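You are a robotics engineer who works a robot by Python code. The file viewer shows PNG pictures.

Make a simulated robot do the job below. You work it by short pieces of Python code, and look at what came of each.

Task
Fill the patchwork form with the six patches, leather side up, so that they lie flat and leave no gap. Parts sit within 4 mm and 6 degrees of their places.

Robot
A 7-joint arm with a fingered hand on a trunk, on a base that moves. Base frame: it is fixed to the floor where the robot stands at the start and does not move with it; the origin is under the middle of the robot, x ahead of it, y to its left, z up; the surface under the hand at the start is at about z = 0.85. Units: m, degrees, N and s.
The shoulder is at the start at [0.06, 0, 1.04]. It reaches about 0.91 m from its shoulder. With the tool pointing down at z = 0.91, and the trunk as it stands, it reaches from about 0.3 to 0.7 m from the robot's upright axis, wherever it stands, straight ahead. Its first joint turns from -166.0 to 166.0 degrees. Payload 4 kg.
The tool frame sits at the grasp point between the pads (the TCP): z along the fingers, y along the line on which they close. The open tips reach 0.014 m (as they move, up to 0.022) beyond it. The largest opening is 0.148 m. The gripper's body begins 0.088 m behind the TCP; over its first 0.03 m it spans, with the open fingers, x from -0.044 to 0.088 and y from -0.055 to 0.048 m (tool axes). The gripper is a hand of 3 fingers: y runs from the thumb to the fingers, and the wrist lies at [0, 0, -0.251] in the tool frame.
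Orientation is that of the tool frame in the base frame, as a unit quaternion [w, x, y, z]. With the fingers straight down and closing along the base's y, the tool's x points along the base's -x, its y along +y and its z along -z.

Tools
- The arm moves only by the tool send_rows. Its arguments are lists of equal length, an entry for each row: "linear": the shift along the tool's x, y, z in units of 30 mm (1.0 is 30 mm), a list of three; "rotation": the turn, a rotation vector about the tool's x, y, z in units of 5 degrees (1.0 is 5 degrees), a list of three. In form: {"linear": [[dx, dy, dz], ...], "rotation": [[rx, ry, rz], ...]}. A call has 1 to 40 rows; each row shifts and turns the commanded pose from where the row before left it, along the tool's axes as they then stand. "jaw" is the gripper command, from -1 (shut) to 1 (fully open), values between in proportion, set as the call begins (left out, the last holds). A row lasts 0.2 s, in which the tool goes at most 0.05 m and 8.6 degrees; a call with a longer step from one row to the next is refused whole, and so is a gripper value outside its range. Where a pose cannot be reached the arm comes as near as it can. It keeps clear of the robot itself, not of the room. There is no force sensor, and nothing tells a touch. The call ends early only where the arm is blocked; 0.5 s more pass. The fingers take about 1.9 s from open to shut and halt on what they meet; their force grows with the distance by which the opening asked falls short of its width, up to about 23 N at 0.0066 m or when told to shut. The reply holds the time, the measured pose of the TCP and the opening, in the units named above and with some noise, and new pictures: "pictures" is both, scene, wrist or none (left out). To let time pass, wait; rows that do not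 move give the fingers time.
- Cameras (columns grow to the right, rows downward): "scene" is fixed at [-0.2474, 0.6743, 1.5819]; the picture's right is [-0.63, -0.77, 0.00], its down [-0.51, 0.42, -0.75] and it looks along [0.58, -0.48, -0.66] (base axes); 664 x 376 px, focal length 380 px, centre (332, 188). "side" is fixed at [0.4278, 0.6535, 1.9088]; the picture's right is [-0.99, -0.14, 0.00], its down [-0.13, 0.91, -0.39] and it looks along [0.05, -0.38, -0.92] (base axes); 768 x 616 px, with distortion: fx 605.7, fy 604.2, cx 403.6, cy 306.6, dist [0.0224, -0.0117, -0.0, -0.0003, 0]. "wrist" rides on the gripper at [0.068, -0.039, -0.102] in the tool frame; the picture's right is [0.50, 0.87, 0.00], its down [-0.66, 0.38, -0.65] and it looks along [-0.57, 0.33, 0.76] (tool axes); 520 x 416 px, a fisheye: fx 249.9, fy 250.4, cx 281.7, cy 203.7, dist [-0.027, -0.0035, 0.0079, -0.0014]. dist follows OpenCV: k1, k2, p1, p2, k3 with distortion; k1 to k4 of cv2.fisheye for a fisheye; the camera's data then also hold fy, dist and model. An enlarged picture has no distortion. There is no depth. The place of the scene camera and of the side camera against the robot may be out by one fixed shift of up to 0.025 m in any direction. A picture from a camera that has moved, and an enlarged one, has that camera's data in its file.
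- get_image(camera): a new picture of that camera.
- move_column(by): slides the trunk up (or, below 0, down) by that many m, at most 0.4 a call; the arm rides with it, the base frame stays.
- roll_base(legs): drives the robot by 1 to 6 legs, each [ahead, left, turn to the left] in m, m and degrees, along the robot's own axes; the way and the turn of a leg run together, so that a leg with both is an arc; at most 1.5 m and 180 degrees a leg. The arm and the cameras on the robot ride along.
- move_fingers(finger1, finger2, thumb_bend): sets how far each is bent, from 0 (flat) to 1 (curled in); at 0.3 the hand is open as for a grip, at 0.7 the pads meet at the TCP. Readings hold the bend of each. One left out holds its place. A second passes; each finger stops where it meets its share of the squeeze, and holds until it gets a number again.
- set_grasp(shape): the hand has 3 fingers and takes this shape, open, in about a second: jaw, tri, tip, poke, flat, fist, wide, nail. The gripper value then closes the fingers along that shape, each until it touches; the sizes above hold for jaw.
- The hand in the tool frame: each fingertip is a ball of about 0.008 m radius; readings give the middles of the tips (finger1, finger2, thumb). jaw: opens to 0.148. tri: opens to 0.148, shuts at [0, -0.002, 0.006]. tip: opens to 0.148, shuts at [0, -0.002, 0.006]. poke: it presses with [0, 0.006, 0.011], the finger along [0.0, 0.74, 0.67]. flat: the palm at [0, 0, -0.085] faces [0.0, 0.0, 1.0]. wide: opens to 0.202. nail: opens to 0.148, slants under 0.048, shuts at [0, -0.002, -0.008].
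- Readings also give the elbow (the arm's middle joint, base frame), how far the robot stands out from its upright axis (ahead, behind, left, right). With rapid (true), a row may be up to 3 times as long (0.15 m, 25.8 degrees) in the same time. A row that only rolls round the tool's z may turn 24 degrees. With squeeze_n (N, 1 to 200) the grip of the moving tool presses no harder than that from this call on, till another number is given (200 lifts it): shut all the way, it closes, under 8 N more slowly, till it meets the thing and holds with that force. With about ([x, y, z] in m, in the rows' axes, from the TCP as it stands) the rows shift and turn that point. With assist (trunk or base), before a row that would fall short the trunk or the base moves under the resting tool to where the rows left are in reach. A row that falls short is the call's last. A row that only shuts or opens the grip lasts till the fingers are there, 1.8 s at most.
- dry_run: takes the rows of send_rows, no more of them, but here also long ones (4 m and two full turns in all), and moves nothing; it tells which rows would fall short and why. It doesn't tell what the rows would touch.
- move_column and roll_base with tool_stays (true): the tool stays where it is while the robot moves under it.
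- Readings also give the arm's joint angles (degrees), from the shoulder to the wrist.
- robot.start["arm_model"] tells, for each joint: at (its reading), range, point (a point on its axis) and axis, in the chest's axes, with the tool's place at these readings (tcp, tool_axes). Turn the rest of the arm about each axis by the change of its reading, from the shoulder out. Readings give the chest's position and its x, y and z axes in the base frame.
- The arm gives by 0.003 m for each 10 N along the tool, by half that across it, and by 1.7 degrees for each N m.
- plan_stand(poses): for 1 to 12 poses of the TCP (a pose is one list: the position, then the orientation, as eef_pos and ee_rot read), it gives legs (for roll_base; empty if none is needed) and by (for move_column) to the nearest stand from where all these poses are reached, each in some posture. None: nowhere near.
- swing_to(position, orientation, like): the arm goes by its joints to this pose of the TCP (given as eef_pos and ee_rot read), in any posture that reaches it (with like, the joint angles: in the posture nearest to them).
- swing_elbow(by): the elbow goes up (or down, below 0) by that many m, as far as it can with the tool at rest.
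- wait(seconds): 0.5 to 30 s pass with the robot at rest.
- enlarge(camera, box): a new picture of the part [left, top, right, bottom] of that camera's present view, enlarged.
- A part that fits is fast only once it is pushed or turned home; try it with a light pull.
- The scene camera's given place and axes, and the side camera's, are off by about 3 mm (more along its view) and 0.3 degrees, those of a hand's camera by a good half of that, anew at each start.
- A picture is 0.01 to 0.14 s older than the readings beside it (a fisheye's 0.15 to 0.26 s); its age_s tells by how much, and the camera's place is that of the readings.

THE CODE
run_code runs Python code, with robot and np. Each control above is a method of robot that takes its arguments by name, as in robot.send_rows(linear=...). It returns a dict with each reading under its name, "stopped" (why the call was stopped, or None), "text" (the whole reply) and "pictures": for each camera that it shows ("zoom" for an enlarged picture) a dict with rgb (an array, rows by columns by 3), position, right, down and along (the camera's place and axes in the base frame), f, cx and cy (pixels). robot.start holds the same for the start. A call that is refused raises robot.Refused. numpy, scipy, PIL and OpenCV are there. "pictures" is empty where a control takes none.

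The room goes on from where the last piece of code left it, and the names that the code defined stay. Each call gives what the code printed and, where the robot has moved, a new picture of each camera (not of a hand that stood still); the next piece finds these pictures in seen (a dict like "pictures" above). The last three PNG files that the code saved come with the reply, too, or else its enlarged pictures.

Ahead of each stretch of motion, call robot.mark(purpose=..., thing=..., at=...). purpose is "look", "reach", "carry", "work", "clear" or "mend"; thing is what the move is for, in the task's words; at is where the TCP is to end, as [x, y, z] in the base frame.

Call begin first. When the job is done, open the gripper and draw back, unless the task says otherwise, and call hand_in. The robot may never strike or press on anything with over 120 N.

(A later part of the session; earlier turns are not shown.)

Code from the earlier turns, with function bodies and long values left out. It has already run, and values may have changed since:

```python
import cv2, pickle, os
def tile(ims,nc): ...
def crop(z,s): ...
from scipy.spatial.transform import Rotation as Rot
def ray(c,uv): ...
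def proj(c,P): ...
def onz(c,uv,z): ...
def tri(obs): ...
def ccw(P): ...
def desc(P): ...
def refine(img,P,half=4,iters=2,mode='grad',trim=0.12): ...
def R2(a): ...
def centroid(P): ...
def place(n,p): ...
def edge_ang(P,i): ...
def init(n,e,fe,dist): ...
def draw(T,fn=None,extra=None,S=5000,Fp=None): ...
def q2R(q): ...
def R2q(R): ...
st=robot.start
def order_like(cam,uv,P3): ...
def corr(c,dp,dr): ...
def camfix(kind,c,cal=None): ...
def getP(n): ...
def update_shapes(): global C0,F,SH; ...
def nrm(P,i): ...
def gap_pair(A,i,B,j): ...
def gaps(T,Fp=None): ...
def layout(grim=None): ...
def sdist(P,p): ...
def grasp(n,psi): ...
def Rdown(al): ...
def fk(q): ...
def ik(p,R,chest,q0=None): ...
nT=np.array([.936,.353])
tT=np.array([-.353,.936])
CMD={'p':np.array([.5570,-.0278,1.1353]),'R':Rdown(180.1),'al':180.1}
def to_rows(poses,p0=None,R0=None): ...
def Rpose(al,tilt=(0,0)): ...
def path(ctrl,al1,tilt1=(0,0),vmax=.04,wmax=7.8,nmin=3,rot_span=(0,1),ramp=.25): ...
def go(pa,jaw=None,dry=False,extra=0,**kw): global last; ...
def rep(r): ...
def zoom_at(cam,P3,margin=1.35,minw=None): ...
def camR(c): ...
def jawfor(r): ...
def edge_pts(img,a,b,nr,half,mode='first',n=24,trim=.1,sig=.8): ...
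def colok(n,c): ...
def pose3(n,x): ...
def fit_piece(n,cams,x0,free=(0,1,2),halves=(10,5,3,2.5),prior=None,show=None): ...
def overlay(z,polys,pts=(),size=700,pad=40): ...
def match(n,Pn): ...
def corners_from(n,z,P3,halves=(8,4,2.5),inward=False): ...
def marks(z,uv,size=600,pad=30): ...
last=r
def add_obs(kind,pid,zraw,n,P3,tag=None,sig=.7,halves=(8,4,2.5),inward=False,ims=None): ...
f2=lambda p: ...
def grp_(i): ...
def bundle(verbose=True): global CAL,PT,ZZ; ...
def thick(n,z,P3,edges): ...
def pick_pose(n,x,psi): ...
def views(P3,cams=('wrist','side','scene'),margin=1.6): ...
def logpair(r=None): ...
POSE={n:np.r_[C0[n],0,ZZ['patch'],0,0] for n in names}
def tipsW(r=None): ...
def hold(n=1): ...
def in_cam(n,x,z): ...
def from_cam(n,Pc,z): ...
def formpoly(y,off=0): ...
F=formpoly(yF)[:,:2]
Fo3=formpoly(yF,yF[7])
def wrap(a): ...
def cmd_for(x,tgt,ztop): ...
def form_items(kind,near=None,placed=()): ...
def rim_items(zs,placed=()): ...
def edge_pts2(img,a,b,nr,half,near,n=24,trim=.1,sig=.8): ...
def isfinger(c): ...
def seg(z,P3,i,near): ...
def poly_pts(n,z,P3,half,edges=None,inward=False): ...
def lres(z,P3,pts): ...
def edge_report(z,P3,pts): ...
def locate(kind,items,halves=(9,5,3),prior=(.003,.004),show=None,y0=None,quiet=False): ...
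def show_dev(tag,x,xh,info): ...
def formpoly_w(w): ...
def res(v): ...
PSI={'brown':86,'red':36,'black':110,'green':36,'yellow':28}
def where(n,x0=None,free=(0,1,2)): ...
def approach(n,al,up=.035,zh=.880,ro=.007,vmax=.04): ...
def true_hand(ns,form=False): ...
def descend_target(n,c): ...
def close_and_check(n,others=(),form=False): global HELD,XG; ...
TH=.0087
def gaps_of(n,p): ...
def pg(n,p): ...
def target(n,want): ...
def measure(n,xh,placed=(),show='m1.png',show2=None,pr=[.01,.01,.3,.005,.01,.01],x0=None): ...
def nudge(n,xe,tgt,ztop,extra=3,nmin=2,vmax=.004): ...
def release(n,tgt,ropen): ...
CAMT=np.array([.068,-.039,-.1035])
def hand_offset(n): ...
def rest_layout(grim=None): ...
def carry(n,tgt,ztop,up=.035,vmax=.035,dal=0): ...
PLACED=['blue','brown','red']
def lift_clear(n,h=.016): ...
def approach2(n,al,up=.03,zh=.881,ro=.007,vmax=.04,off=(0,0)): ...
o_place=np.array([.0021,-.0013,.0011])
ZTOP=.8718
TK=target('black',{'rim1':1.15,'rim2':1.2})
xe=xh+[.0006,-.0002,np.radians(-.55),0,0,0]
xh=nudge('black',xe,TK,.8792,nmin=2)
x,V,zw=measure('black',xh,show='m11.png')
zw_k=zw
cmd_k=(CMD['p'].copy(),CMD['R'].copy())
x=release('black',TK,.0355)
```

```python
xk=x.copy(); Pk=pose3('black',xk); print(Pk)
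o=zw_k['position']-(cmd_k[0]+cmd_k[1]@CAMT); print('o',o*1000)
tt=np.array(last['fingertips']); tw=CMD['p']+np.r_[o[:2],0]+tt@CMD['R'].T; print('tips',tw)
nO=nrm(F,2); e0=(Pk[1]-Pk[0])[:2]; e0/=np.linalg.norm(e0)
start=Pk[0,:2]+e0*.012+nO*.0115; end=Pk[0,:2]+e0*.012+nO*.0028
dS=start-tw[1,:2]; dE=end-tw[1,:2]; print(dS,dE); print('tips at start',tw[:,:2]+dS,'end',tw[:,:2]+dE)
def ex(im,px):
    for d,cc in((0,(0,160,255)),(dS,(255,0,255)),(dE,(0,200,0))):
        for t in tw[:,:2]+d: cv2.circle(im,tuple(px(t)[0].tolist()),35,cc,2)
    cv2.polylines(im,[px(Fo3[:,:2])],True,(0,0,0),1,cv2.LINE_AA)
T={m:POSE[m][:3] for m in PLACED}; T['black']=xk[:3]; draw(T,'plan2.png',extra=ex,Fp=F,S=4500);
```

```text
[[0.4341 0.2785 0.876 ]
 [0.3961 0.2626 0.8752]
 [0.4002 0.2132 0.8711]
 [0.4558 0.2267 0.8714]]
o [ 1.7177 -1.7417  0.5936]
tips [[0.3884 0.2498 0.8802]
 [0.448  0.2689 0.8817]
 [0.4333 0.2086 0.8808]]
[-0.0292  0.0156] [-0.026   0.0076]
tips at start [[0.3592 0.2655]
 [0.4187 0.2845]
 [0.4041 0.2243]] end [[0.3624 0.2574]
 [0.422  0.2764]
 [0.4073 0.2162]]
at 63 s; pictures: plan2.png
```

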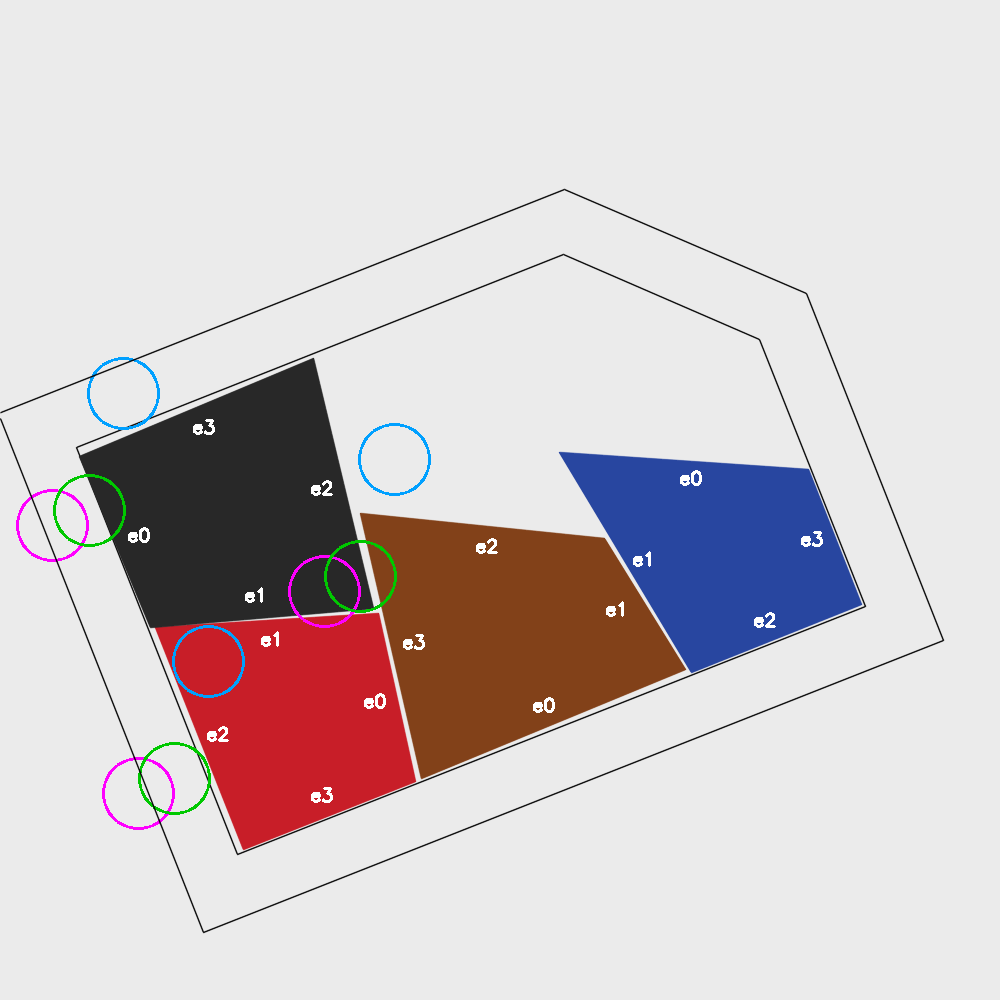

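```python
p0=CMD['p'].copy(); R0=CMD['R']; z1=p0[2]+.0007
robot.mark(purpose='mend',thing='the black patch, whose corner rests on the rim',at=[float(p0[0]+dE[0]),float(p0[1]+dE[1]),float(z1)])
W_=[p0+[0,0,.005],p0+np.r_[dS*.12,.0085],p0+np.r_[dS*.55,.009],p0+np.r_[dS*.95,.007],p0+np.r_[dS,.003],np.r_[p0[:2]+dS*.85+dE*.15,z1]]
W_+=[np.r_[p0[:2]+dS*(1-s)+dE*s,z1] for s in(.45,.62,.76,.89,1.)]
r=go(([(w,R0) for w in W_],CMD['al'],CMD['tilt']),extra=1)
xh=np.r_[TK,ZTOP,0,0]
V=views(pose3('black',xh),cams=('side','scene'),margin=1.9); fx=[camfix('side',V['side']),camfix('scene',V['scene'])]
x,info,_=fit_piece('black',fx,xh,free=range(6),prior=[.01,.01,.3,.005,.1,.1],show='rel.png'); show_dev('black',x,xh,info); pg('black',x)
```

```text
t 65.8 stopped None pos [0.3948, 0.2519, 0.8875] err mm [-0.5  0.6 -0.2] rot err [0.   0.   0.22]
  gap 0.054 bend [0.55, 0.55, 0.56] tips [[0.0308, 0.0176, 0.0068], [-0.0317, 0.0185, 0.0053], [-0.0001, -0.0349, 0.0062]] 
  joints [-42.0, 15.9, 10.0, 122.4, -4.1, 42.1, -52.4] chest [0.1012, -0.0336, 1.0398]
black dxy mm [ 0.22 -0.  ] dyaw -0.60 ztop 0.8714 tilt deg [-0.27  0.81] [(26, 0.09), (59, 0.08)]
   gaps {'rim1': [1.25, 0.66], 'rim2': [1.54, 1.11], 'red': [1.66, 1.12], 'brown': [1.88, 1.41]}
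at 66 s; pictures: scene, wrist, side, rel.png
```

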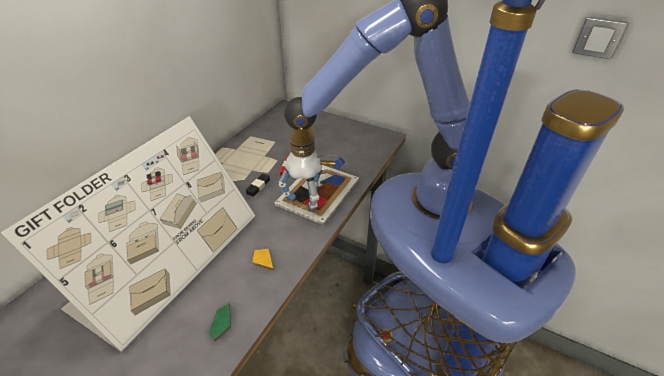

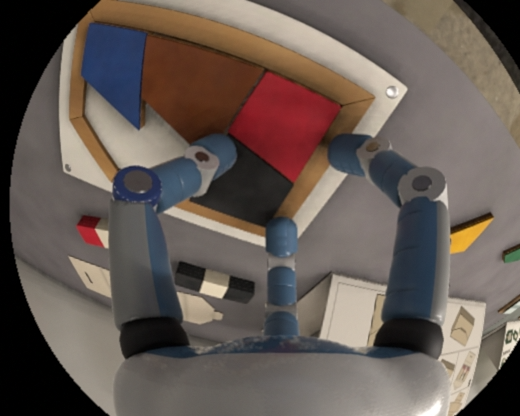

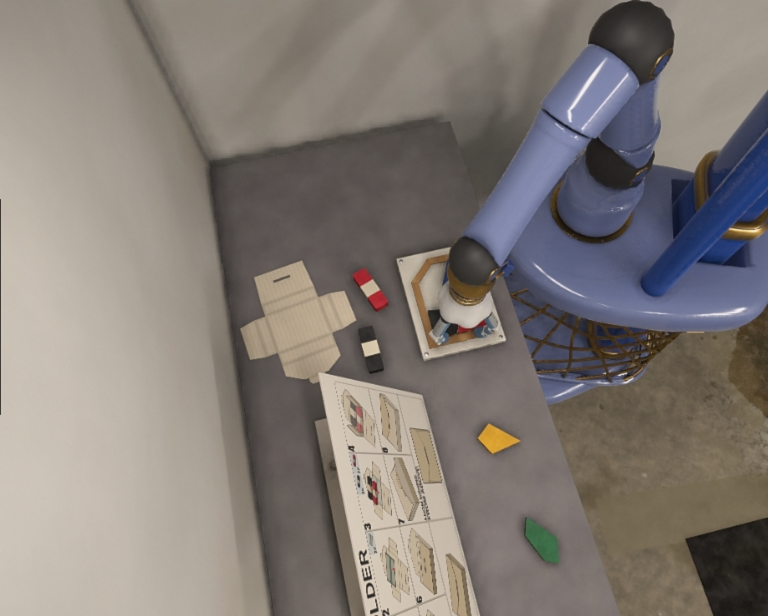

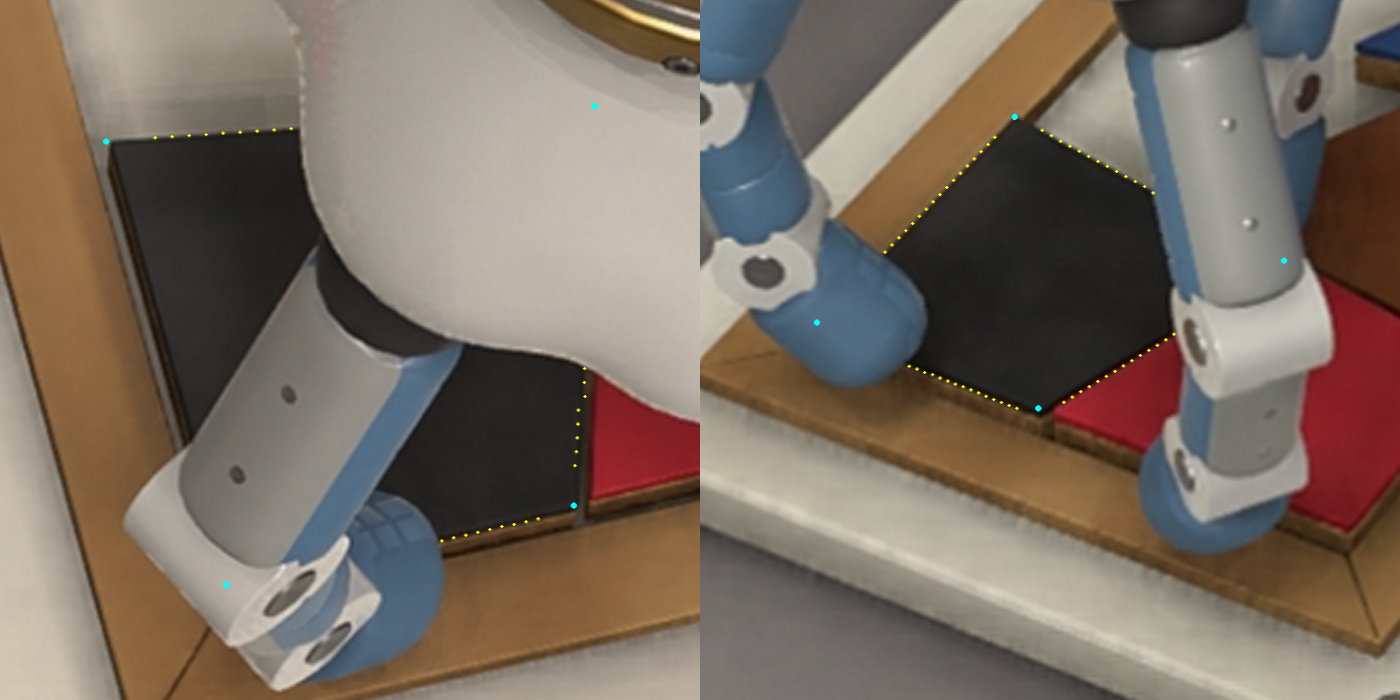

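```python
POSE['black']=np.r_[x[:3],.8718,0,0]; PLACED=['blue','brown','red','black']
for a_,b_ in(((320,374),(191,117)),((424,394),(255,215))):
    X,e=tri([(camfix('side',st['pictures']['side']),a_),(camfix('scene',st['pictures']['scene']),b_)]); print(X,e,'n',X[:2]@nT,'t',X[:2]@tT)
X=onz(camfix('scene',st['pictures']['scene']),(121,351),.852)[0]; print(X,X[:2]@nT,X[:2]@tT)
POSE['green']=where('green'); print(POSE['green'][:2]@nT)
for ps in(32,34,36,38,40):
    g=grasp('green',np.radians(ps)); print(ps,g['edges'],round(g['r'],4),np.round(np.array(g['margin'])*1000),np.round(g['dev']),round(g['fa']),np.round(g['Q']*1000).tolist())
```

```text
[0.5844 0.4348 1.1121] 0.0018532669018731236 n 0.700449041546694 t 0.20066067204381163
[0.4433 0.3816 0.8634] 0.0010890324972620243 n 0.5495907800273522 t 0.20067088472792233
[0.2976 0.7703 0.852 ] 0.5504141482382748 0.6159198803484639
green dxy mm [ 0.04 -0.11] dyaw 0.02 ztop 0.8598 tilt deg [0. 0.] [(120, 0.21), (120, 0.3)]
0.42161251808709593
32 [0, 2, 3] 0.0272 [20. 11. 19.] [12. 37. 28.] 15 [[9.0, 14.0], [-26.0, 18.0], [-5.0, -17.0]]
34 [0, 2, 3] 0.0271 [20. 13. 21.] [10. 35. 30.] 12 [[10.0, 14.0], [-26.0, 16.0], [-3.0, -18.0]]
36 [0, 2, 3] 0.0271 [20. 14. 23.] [ 8. 33. 32.] 9 [[10.0, 14.0], [-26.0, 14.0], [-2.0, -19.0]]
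38 [0, 2, 3] 0.0272 [20. 16. 25.] [ 6. 31. 34.] 9 [[10.0, 14.0], [-26.0, 12.0], [-0.0, -20.0]]
40 [0, 2, 3] 0.0272 [20. 18. 27.] [ 4. 29. 36.] 12 [[10.0, 13.0], [-25.0, 11.0], [1.0, -21.0]]
at 66 s; pictures: 472_zoom.png, 474_zoom.png
```

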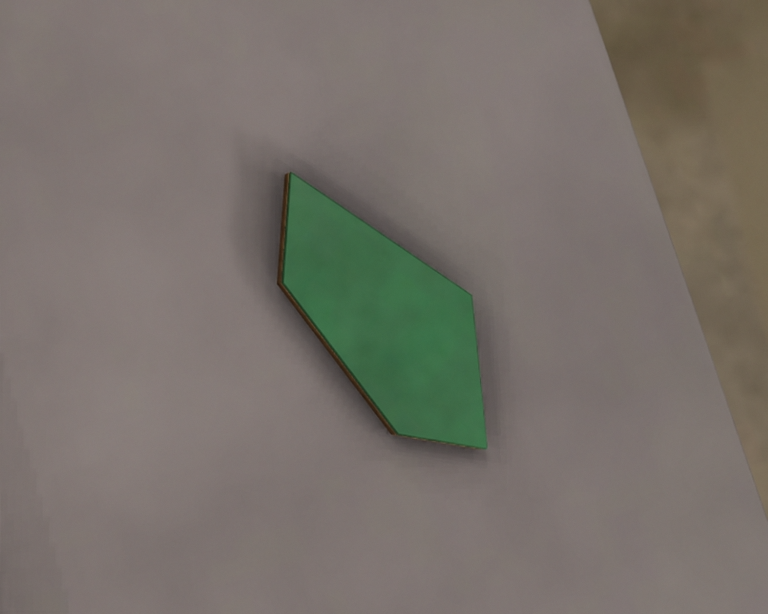

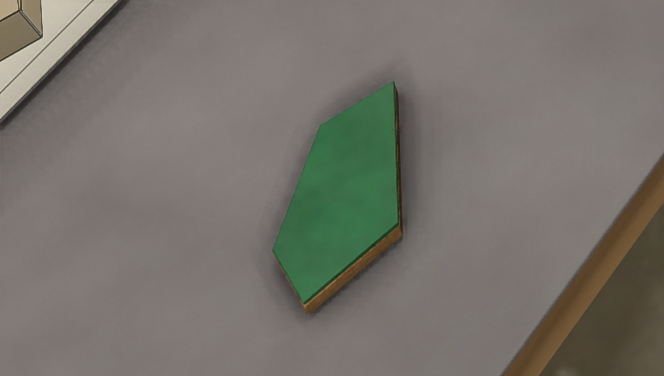

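```python
PSI['green']=37
pa,jw=approach('green',187,up=.035,zh=.881)
lin,rot=to_rows(pa[0]); t=robot.dry_run(linear=lin,rotation=rot)['text']; print(t); assert t.startswith('every row')
r=go(pa,extra=3); logpair()
for n in PLACED: POSE[n]=where(n,free=range(4))
TR=rest_layout(.001)
POSE['green']=where('green'); POSE['yellow']=where('yellow')
c=true_hand(['green'])
pt=descend_target('green',c); print(pt)
```

```text
green [0.2198 0.5941] 187.0185654123265 0.02713507860290848
rows 14 first [[-0.0, 0.1, 5.7], [-2.3, 4.5, 21.7], [-13.7, 26.8, 34.1], [-31.0, 60.6, 39.5]]
every row is in reach
fingertips at the last pose, as now bent (base frame): [[0.187, 0.608, 0.875], [0.248, 0.615, 0.875], [0.224, 0.559, 0.875]]
t 69.3 stopped None pos [0.2192, 0.5946, 0.8804] err mm [-0.6  0.5 -0.6] rot err [0.1  0.24 0.09]
  gap 0.054 bend [0.55, 0.55, 0.56] tips [[0.0308, 0.0176, 0.0068], [-0.0317, 0.0185, 0.0053], [-0.0001, -0.0349, 0.0062]] 
  joints [-80.5, 60.4, 11.3, 44.3, -9.8, 75.9, -8.6] chest [0.1012, -0.0335, 1.0392]
cam in tool [ 0.0659 -0.0379 -0.1019] cam in cmd [ 0.066  -0.0376 -0.1015]
blue dxy mm [ 0.02 -0.02] dyaw -0.03 ztop 0.8718 tilt deg [0. 0.] [(85, 0.12), (95, 0.12)]
brown dxy mm [0.   0.02] dyaw 0.06 ztop 0.8720 tilt deg [0. 0.] [(80, 0.32), (96, 0.1)]
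red dxy mm [-0.15  0.03] dyaw 0.25 ztop 0.8719 tilt deg [0. 0.] [(96, 0.32), (96, 0.07)]
black dxy mm [-0.45 -0.06] dyaw 0.35 ztop 0.8717 tilt deg [0. 0.] [(96, 0.42), (96, 0.2)]
{('blue', 'rim3'): [0.6, 0.6], ('blue', 'rim4'): [0.5, 0.5], ('brown', 'rim3'): [0.8, 1.7], ('red', 'rim2'): [1.5, 1.7], ('red', 'rim3'): [0.4, 0.6], ('black', 'rim1'): [1.5, 1.3], ('black', 'rim2'): [1.3, 1.1], ('yellow', 'rim1'): [0.8, 1.1], ('green', 'rim0'): [1.1, 0.9], ('green', 'rim1'): [1.3, 1.1], ('green', 'rim4'): [1.0, 0.9], ('black', 'red'): [1.4, 0.9], ('black', 'yellow'): [1.7, 1.3], ('black', 'brown'): [1.7, 1.3], ('red', 'brown'): [1.6, 1.2], ('yellow', 'brown'): [1.7, 1.2], ('yellow', 'green'): [1.3, 1.6], ('yellow', 'blue'): [1.5, 1.6], ('brown', 'blue'): [0.9, 1.2], ('green', 'blue'): [1.7, 1.7]}
green dxy mm [ 0.02 -0.02] dyaw -0.17 ztop 0.8598 tilt deg [0. 0.] [(40, 0.09), (63, 0.19)]
yellow dxy mm [-0.05 -0.11] dyaw -0.04 ztop 0.8598 tilt deg [0. 0.] [(96, 0.15), (96, 0.54)]
wrist cam shift (base) mm [ 0.65 -2.36  0.34] rot deg [-0.29 -0.38 -0.26] [('green', 102, 0.11)]
true cam in cmd frame [ 0.0673 -0.04   -0.1031]
needed move mm [ -2.3   1.9 -13.3]
[0.2175 0.596  0.8677]
at 69 s; pictures: scene, wrist, side, 499_zoom.png, 501_zoom.png, 503_zoom.png
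```

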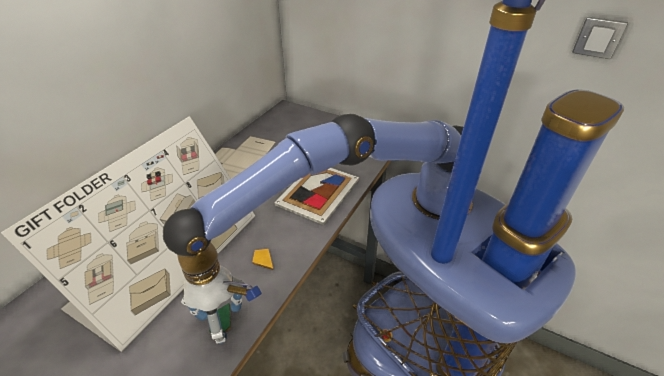

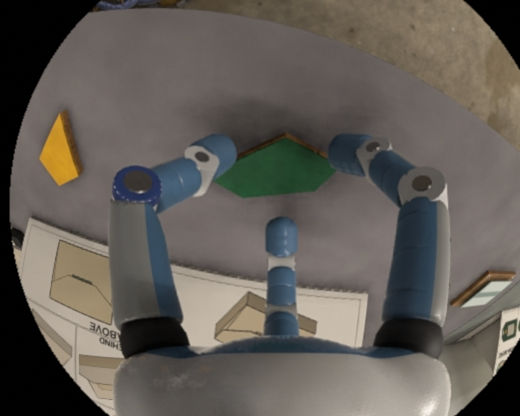

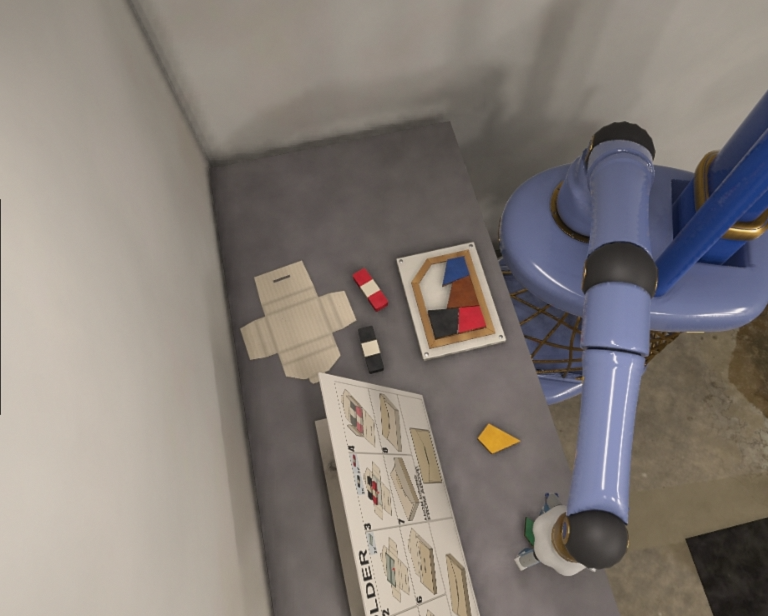

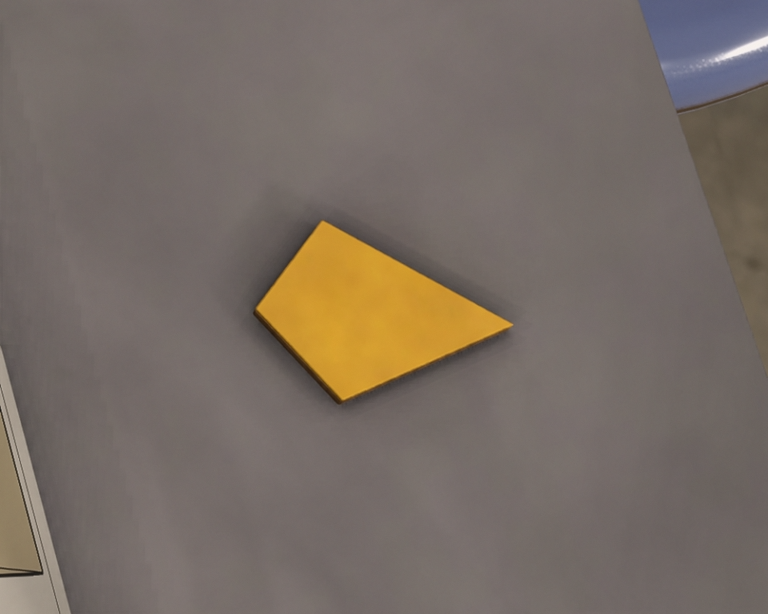

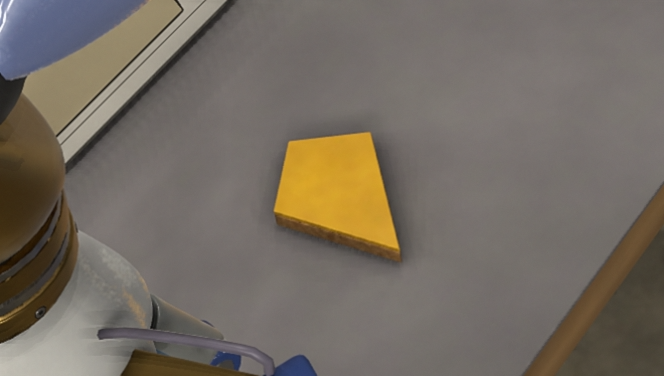

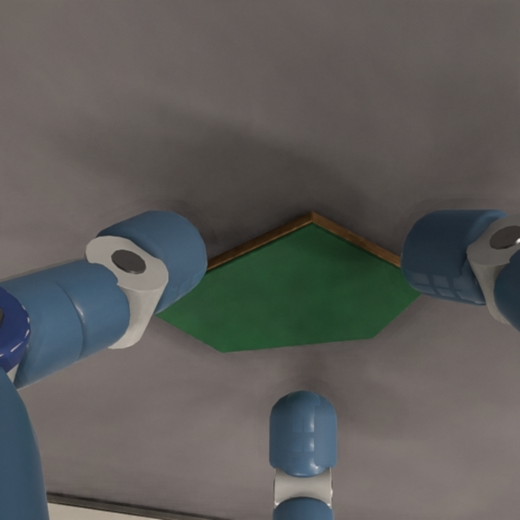

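```python
c=true_hand(['green','yellow']); pt=descend_target('green',c); pt[2]=np.clip(pt[2]-.0002,.8667,.8677); print(pt)
r=go(path([np.r_[pt[:2],CMD['p'][2]-.003],pt],CMD['al'],vmax=.007))
r=close_and_check('green',others=['yellow'])
print('pick',hand_offset('green')*1000)
```

```text
wrist cam shift (base) mm [-0.16 -3.45 -1.17] rot deg [ 0.29 -0.86 -0.26] [('green', 101, 0.18), ('yellow', 96, 0.2)]
true cam in cmd frame [ 0.0682 -0.041  -0.1016]
needed move mm [ -2.4   1.9 -12.8]
[0.2173 0.596  0.8677]
t 70.4 stopped None pos [0.2157, 0.5967, 0.8687] err mm [-1.6  0.7  1. ] rot err [0.1  0.24 0.09]
  gap 0.054 bend [0.55, 0.55, 0.56] tips [[0.0308, 0.0176, 0.0068], [-0.0317, 0.0185, 0.0053], [-0.0001, -0.0349, 0.0062]] 
  joints [-80.7, 61.3, 11.2, 44.7, -9.9, 74.6, -8.3] chest [0.1012, -0.0335, 1.0392]
t 71.5 stopped None pos [0.216, 0.5966, 0.8688] err mm [-1.3  0.6  1.1] rot err [0.21 0.24 0.09]
  gap 0.0344 bend [0.6, 0.59, 0.61] tips [[0.023, 0.013, 0.007], [-0.0242, 0.0136, 0.0059], [-0.0001, -0.0244, 0.0057]] 
  joints [-80.7, 61.3, 11.2, 44.8, -9.9, 74.5, -8.3] chest [0.1012, -0.0336, 1.0392]
cam in tool [ 0.0666 -0.0391 -0.1007] cam in cmd [ 0.0674 -0.0388 -0.1019]
gripped dxy mm [-0.34  2.  ] dyaw 0.74 ztop 0.8598 tilt deg [0. 0.] [(38, 0.1), (42, 0.19)]
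wrist cam shift (base) mm [ 1.5  -2.31 -0.37] rot deg [ 0.33 -0.73 -0.18] [('green', 72, 0.11), ('yellow', 96, 0.15)]
cam z 0.9704464345804418
pick [ 0.3939 -2.2574 -0.7536]
at 72 s; pictures: scene, wrist, side, grip.png
```

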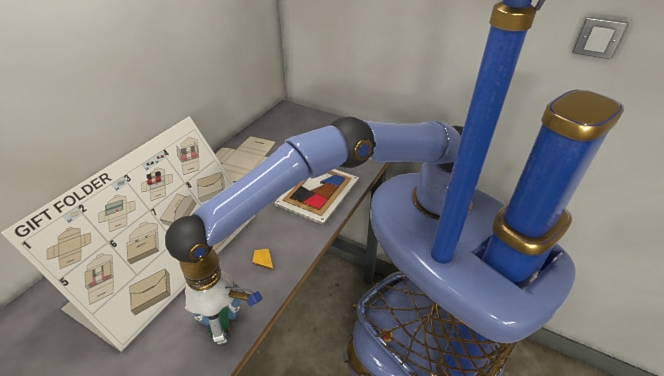

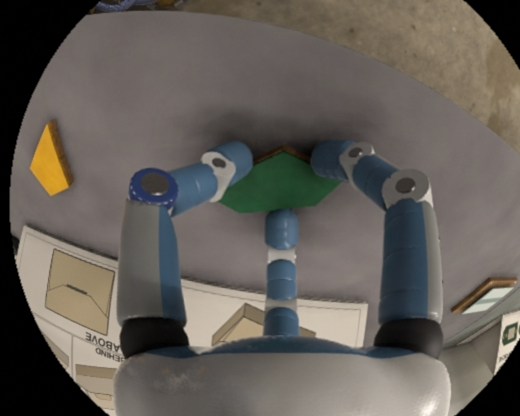

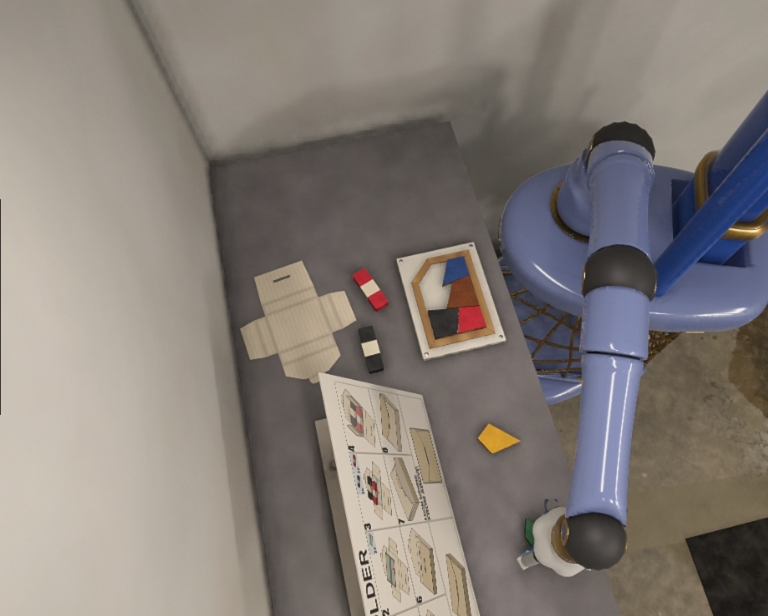

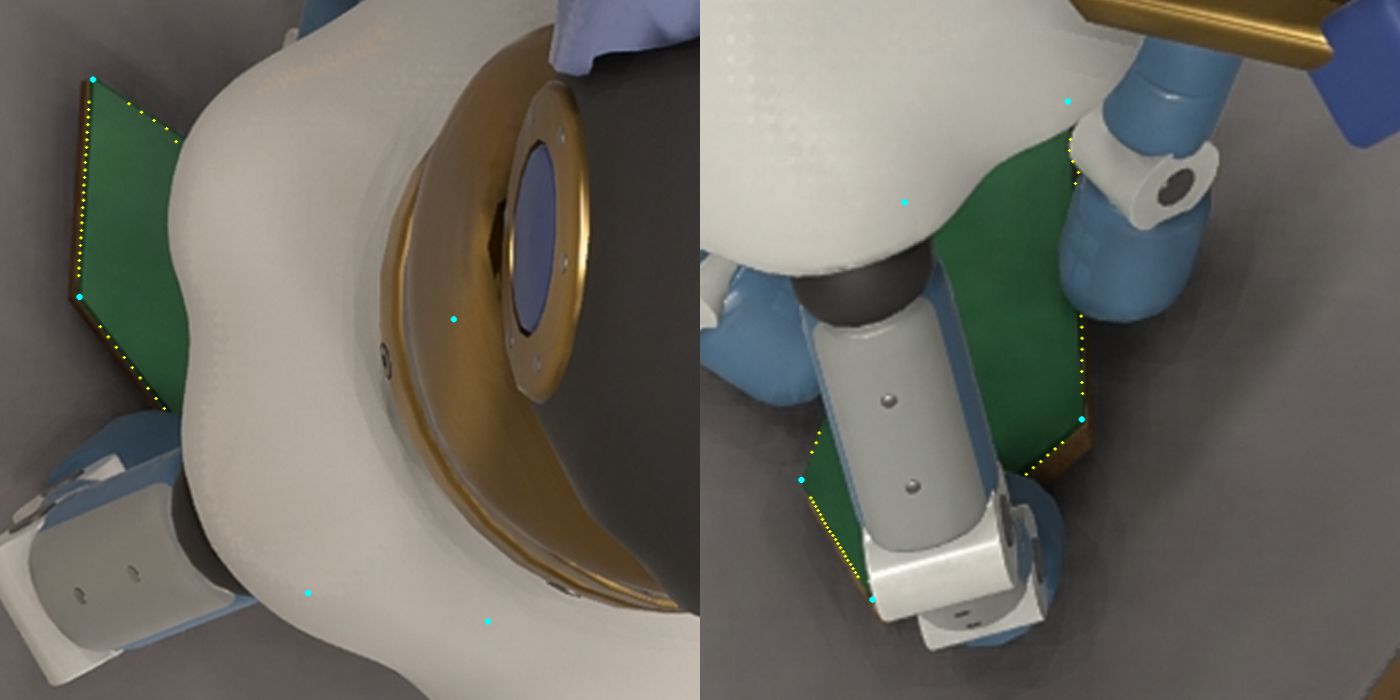

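```python
def nzof(x): return Rot.from_rotvec([x[4],x[5],0]).apply([0,0,1.])
def bottom(x): b=np.array(x,float); b[:2]-=TH*nzof(x)[:2]; return b
TGr=target('green',{'rim0':1.45,'rim1':1.45,'rim4':1.35,'blue':1.15})
def carry2(n,tgt,ztop,tilt,up=.035,vmax=.038):
    op=hand_offset(n); da=wrap(np.degrees(tgt[2]-XG[2])); al=CMD['al']+da; Rn=Rpose(al,tilt)
    d=CMD['R'].T@(np.r_[XG[:2],XG[3]]-CMD['p']-op); nz=Rot.from_rotvec(np.radians([*tilt,0])).apply([0,0,1.])
    top=np.r_[tgt[:2]+TH*nz[:2],ztop]; pt=top-Rn@d-o_place; print(pt,al)
    robot.mark(purpose='carry',thing='the %s patch'%n,at=[float(pt[0]),float(pt[1]),float(pt[2]-.003)])
    p0=CMD['p'].copy(); R0=CMD['R']; first=[(p0+[0,0,h],R0) for h in(.004,.011)]
    CMD['p']=p0+[0,0,.011]
    pa=path([p0+[0,0,.011+up],p0+[0,0,.011+up*1.2]+.15*(pt-p0),pt+[0,0,up*1.6],pt],al,tilt1=tilt,vmax=vmax,rot_span=(0,.92),ramp=.2); CMD['p']=p0
    poses=first+pa[0]; print('rows',len(poses),[np.round(q[0],3).tolist() for q in poses])
    lin,rot=to_rows(poses); t=robot.dry_run(linear=lin,rotation=rot)['text']; print(t); assert t.startswith('every row')
    return (poses,pa[1],pa[2]),np.r_[top[:2],tgt[2],ztop,np.radians(tilt)]
o_place=np.array([.0018,-.0014,.0006])
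pa,xh=carry2('green',TGr,.8818,(0,5))
r=go(pa,extra=3); logpair()
x,V,zw=measure('green',xh,show='m12.png'); print('bottom'); pg('green',bottom(x)); print('bottom z',np.round(pose3('green',x)[:,2]-TH,4))
```

```text
gaps {'rim0': [1.59, 1.44], 'rim1': [1.59, 1.43], 'rim4': [1.39, 1.32], 'blue': [1.24, 1.3]}
[0.4487 0.1657 0.8887] 118.88612391541331
rows 19 [[0.217, 0.596, 0.872], [0.217, 0.596, 0.879], [0.218, 0.595, 0.884], [0.223, 0.586, 0.896], [0.235, 0.563, 0.905], [0.252, 0.531, 0.912], [0.27, 0.498, 0.917], [0.288, 0.465, 0.92], [0.305, 0.432, 0.922], [0.323, 0.399, 0.923], [0.341, 0.366, 0.924], [0.359, 0.333, 0.924], [0.377, 0.3, 0.923], [0.394, 0.267, 0.921], [0.412, 0.234, 0.918], [0.429, 0.202, 0.912], [0.442, 0.178, 0.904], [0.448, 0.167, 0.894], [0.449, 0.166, 0.889]]
every row is in reach
fingertips at the last pose, as now bent (base frame): [[0.449, 0.192, 0.883], [0.472, 0.151, 0.881], [0.428, 0.154, 0.885]]
t 76.0 stopped None pos [0.4492, 0.165, 0.8891] err mm [ 0.5 -0.7  0.4] rot err [ 0.19  0.07 -0.13]
  gap 0.0 bend [0.7, 0.7, 0.7] tips [[0.0063, 0.0038, 0.0062], [-0.0067, 0.0043, 0.0062], [0.0, -0.0052, 0.0074]] 
  joints [-41.8, 15.9, -10.1, 122.5, 7.7, 46.3, -2.4] chest [0.1013, -0.0337, 1.0399]
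cam in tool [ 0.0687 -0.0373 -0.1007] cam in cmd [ 0.0675 -0.0372 -0.1014]
wrist cam shift (base) mm [ 1.22 -2.66  0.8 ] rot deg [0.08 0.08 0.14] [('F', 49, 0.46), ('F', 52, 0.12), ('F', 79, 0.87), ('F', 99, 0.18), ('F', 11, 0.33), ('F', 29, 0.23)]
rigid dxy mm [-1.12  1.78] dyaw 0.18 ztop 0.8798 tilt deg [0.43 5.8 ] 
wrist dxy mm [-1.12  1.78] dyaw 0.18 ztop 0.8798 tilt deg [0.43 5.8 ] [(0, None)]
fixed dxy mm [-1.12  1.78] dyaw 0.18 ztop 0.8798 tilt deg [0.43 5.8 ] [(0, None), (0, None)]
all   dxy mm [-1.12  1.78] dyaw 0.18 ztop 0.8798 tilt deg [0.43 5.8 ] [(0, None), (0, None), (0, None)]
     {}
     {}
     {}
   gaps {'rim0': [2.56, 2.56], 'rim1': [1.29, 1.21], 'rim4': [3.08, 3.09], 'blue': [0.72, 0.93]}
bottom
   gaps {'rim0': [3.39, 3.39], 'rim1': [2.08, 2.0], 'rim4': [3.46, 3.48], 'blue': [-0.16, 0.05]}
bottom z [0.8703 0.8688 0.8698 0.8729 0.8729]
at 76 s; pictures: scene, wrist, side, m12.png
```

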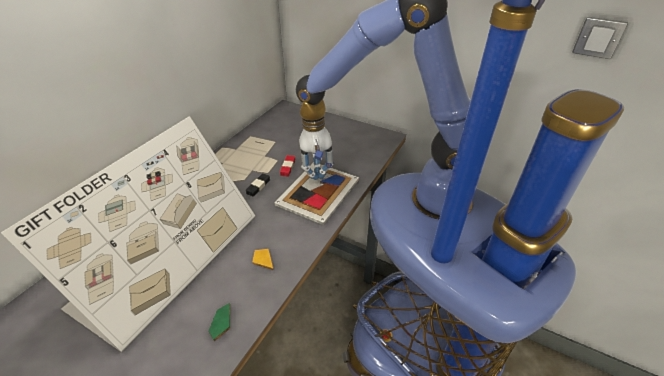

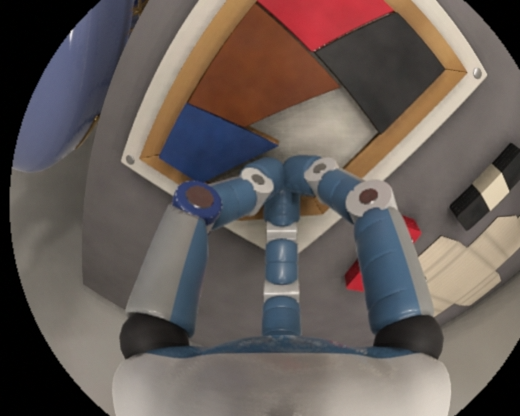

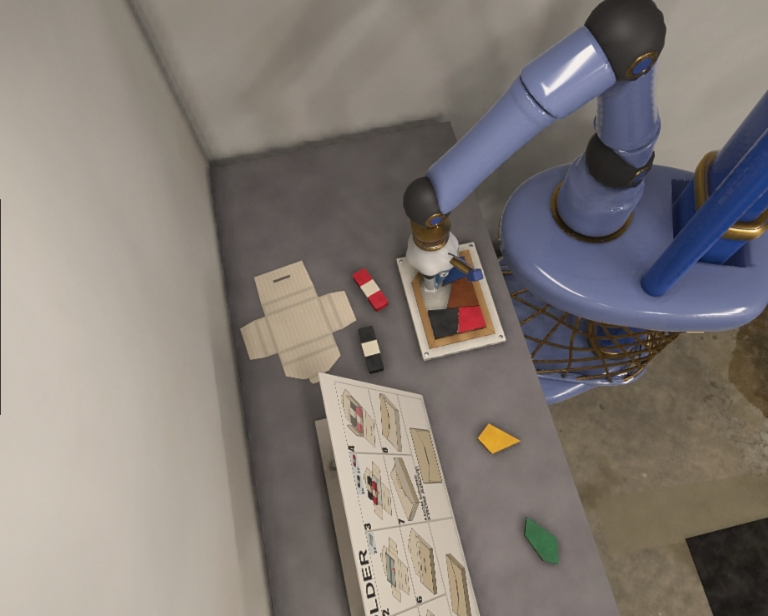

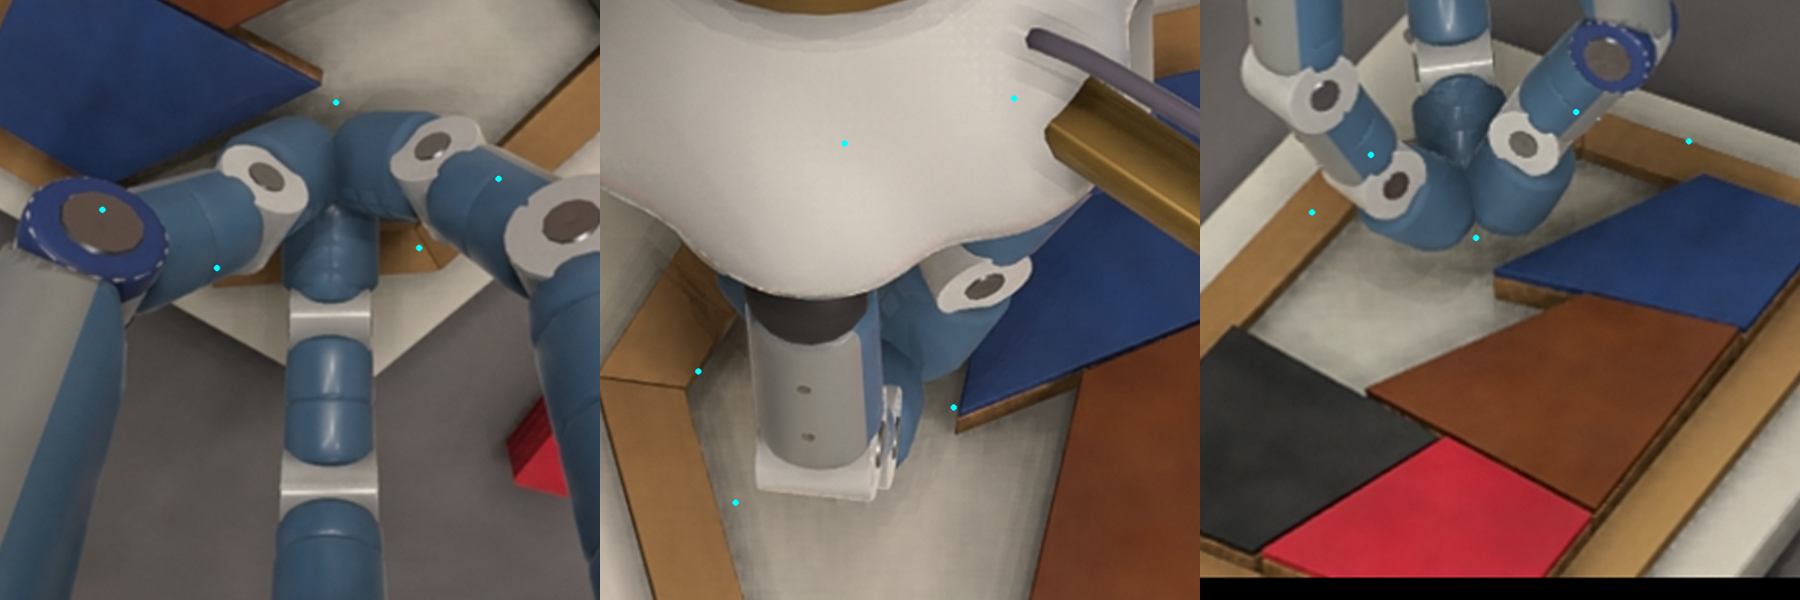

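```python
xg0=POSE['green'].copy()
V=views(pose3('green',xg0),cams=('side','scene'),margin=1.7)
x,info,_=fit_piece('green',[camfix(c,V[c]) for c in V],xg0,free=(0,1,2),halves=(16,10,5,3),show='gr.png'); show_dev('green',x,xg0,info); POSE['green']=x
for ps in(24,26,28,30):
    g=grasp('yellow',np.radians(ps)); print(ps,g['edges'],round(g['r'],4),np.round(np.array(g['margin'])*1000),np.round(g['dev']),round(g['fa']),np.round(g['Q']*1000).tolist())
PSI['yellow']=26
pa,jw=approach('yellow',176,up=.035,zh=.881)
lin,rot=to_rows(pa[0]); t=robot.dry_run(linear=lin,rotation=rot)['text']; print(t); assert t.startswith('every row')
r=go(pa,jaw=jw,extra=3); logpair()
POSE['yellow']=where('yellow')
c=true_hand(['yellow']); pt=descend_target('yellow',c); print(pt)
```

```text
green dxy mm [0.37 0.52] dyaw -1.60 ztop 0.8598 tilt deg [0. 0.] [(120, 0.2), (120, 0.34)]
24 [0, 1, 2] 0.0279 [ 9. 24. 13.] [26. 23. 16.] 3 [[25.0, 8.0], [-16.0, 13.0], [3.0, -20.0]]
26 [0, 1, 2] 0.028 [10. 26. 13.] [24. 25. 18.] 5 [[24.0, 9.0], [-17.0, 12.0], [3.0, -20.0]]
28 [0, 1, 2] 0.028 [11. 26. 12.] [22. 27. 20.] 8 [[22.0, 10.0], [-19.0, 11.0], [3.0, -20.0]]
30 [0, 1, 2] 0.0281 [13. 25. 12.] [20. 29. 22.] 11 [[21.0, 11.0], [-20.0, 11.0], [4.0, -20.0]]
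yellow [0.3146 0.4423] 175.9566452022753 0.02797461992757101
rows 13 first [[-0.0, 0.0, 5.4], [-1.6, 3.3, 21.1], [-11.5, 23.7, 34.7], [-26.5, 54.7, 39.8]]
every row is in reach
fingertips at the last pose, as now bent (base frame): [[0.308, 0.446, 0.875], [0.322, 0.445, 0.875], [0.315, 0.437, 0.874]]
t 79.3 stopped None pos [0.3146, 0.4439, 0.8816] err mm [-0.   1.6  0.6] rot err [ 0.11 -0.   -0.08]
  gap 0.0545 bend [0.56, 0.55, 0.56] tips [[0.0304, 0.0163, 0.0057], [-0.0311, 0.0185, 0.0062], [-0.0002, -0.0347, 0.006]] 
  joints [-65.3, 34.8, 9.6, 92.3, -6.7, 53.3, -8.6] chest [0.1012, -0.0335, 1.0399]
cam in tool [ 0.0668 -0.0391 -0.1023] cam in cmd [ 0.0669 -0.0376 -0.1028]
yellow dxy mm [0.17 0.06] dyaw 0.39 ztop 0.8598 tilt deg [0. 0.] [(21, 0.42), (49, 0.35)]
wrist cam shift (base) mm [ 0.93 -6.26  0.54] rot deg [ 0.94 -0.35  0.45] [('yellow', 90, 0.13)]
true cam in cmd frame [ 0.0673 -0.0438 -0.1045]
needed move mm [ -1.7   3.4 -15.8]
[0.3129 0.4457 0.8652]
at 79 s; pictures: scene, wrist, side, gr.png
```

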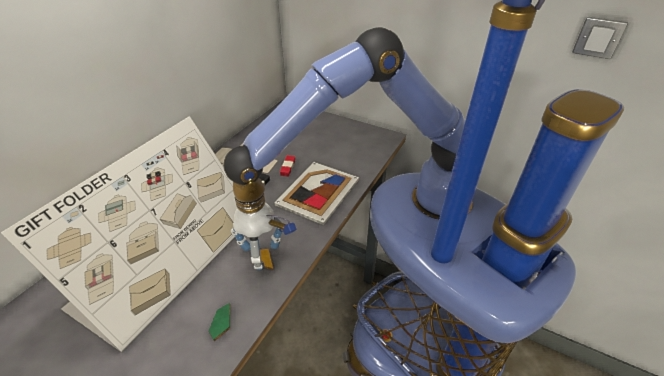

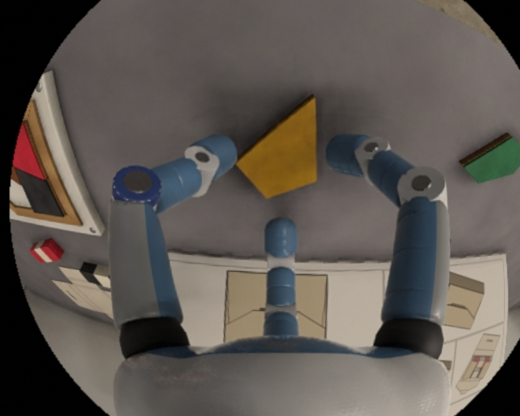

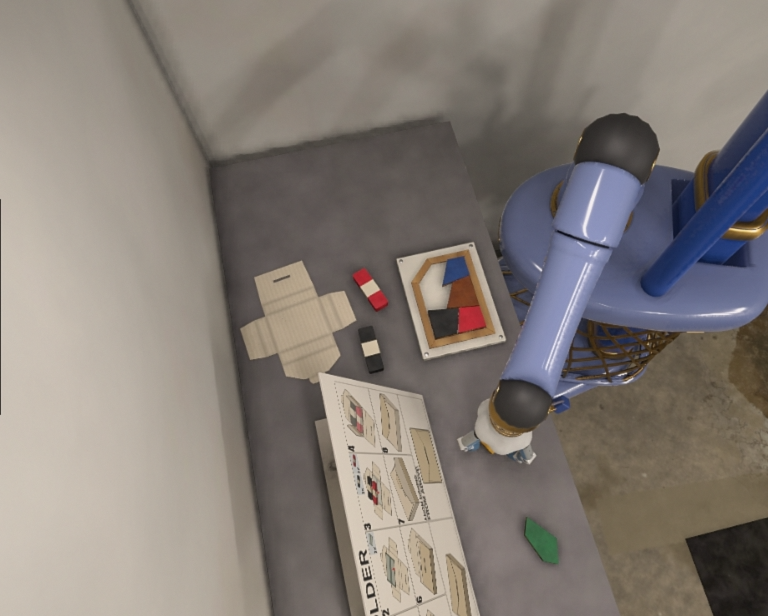

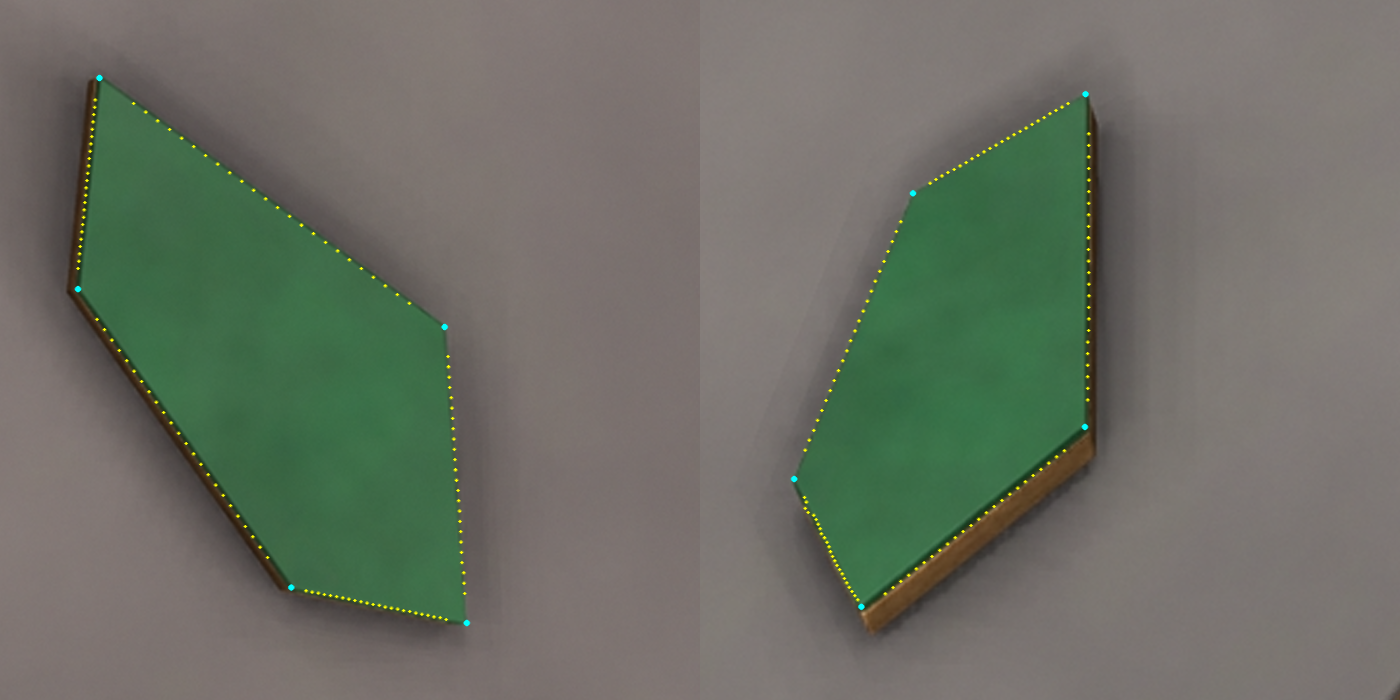

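```python
items=[(zoom_at('wrist',pose3(n,POSE[n]),margin=1.5),n,pose3(n,POSE[n]),False) for n in('yellow','green')]+rim_items([zoom_at('wrist',Fo3[[1,2,3]],margin=1.1)])
y=locate('wrist',items,halves=(20,10,5,3),show='loc.png',prior=(.003,.002)); c=corr(camfix('wrist',items[0][0]),y[:3],y[3:])
print('true cam in cmd frame',CMD['R'].T@(c['position']-CMD['p']), c['position'])
pt=descend_target('yellow',c); print(pt)
P=pose3('yellow',POSE['yellow']); print(edge_report(c,P,poly_pts('yellow',c,P,4)))
x,info,_=fit_piece('yellow',[c],POSE['yellow'],free=range(4)); show_dev('y',x,POSE['yellow'],info)
```

```text
wrist cam shift (base) mm [ 2.31 -3.59  0.75] rot deg [0.14 0.04 0.07] [('yellow', 79, 0.25), ('green', 120, 1.55), ('F', 36, 0.22), ('F', 37, 0.31)]
true cam in cmd frame [ 0.0661 -0.041  -0.1048] [0.2458 0.4061 0.9858]
needed move mm [ -2.6   2.7 -15. ]
[0.3121 0.445  0.866 ]
{'e0': (24, -0.01), 'e1': (24, -0.02), 'e2n': (13, 0.63), 'e3': (24, -0.04)}
y dxy mm [0.83 0.47] dyaw -0.61 ztop 0.8588 tilt deg [0. 0.] [(90, 0.32)]
at 79 s; pictures: loc.png
```

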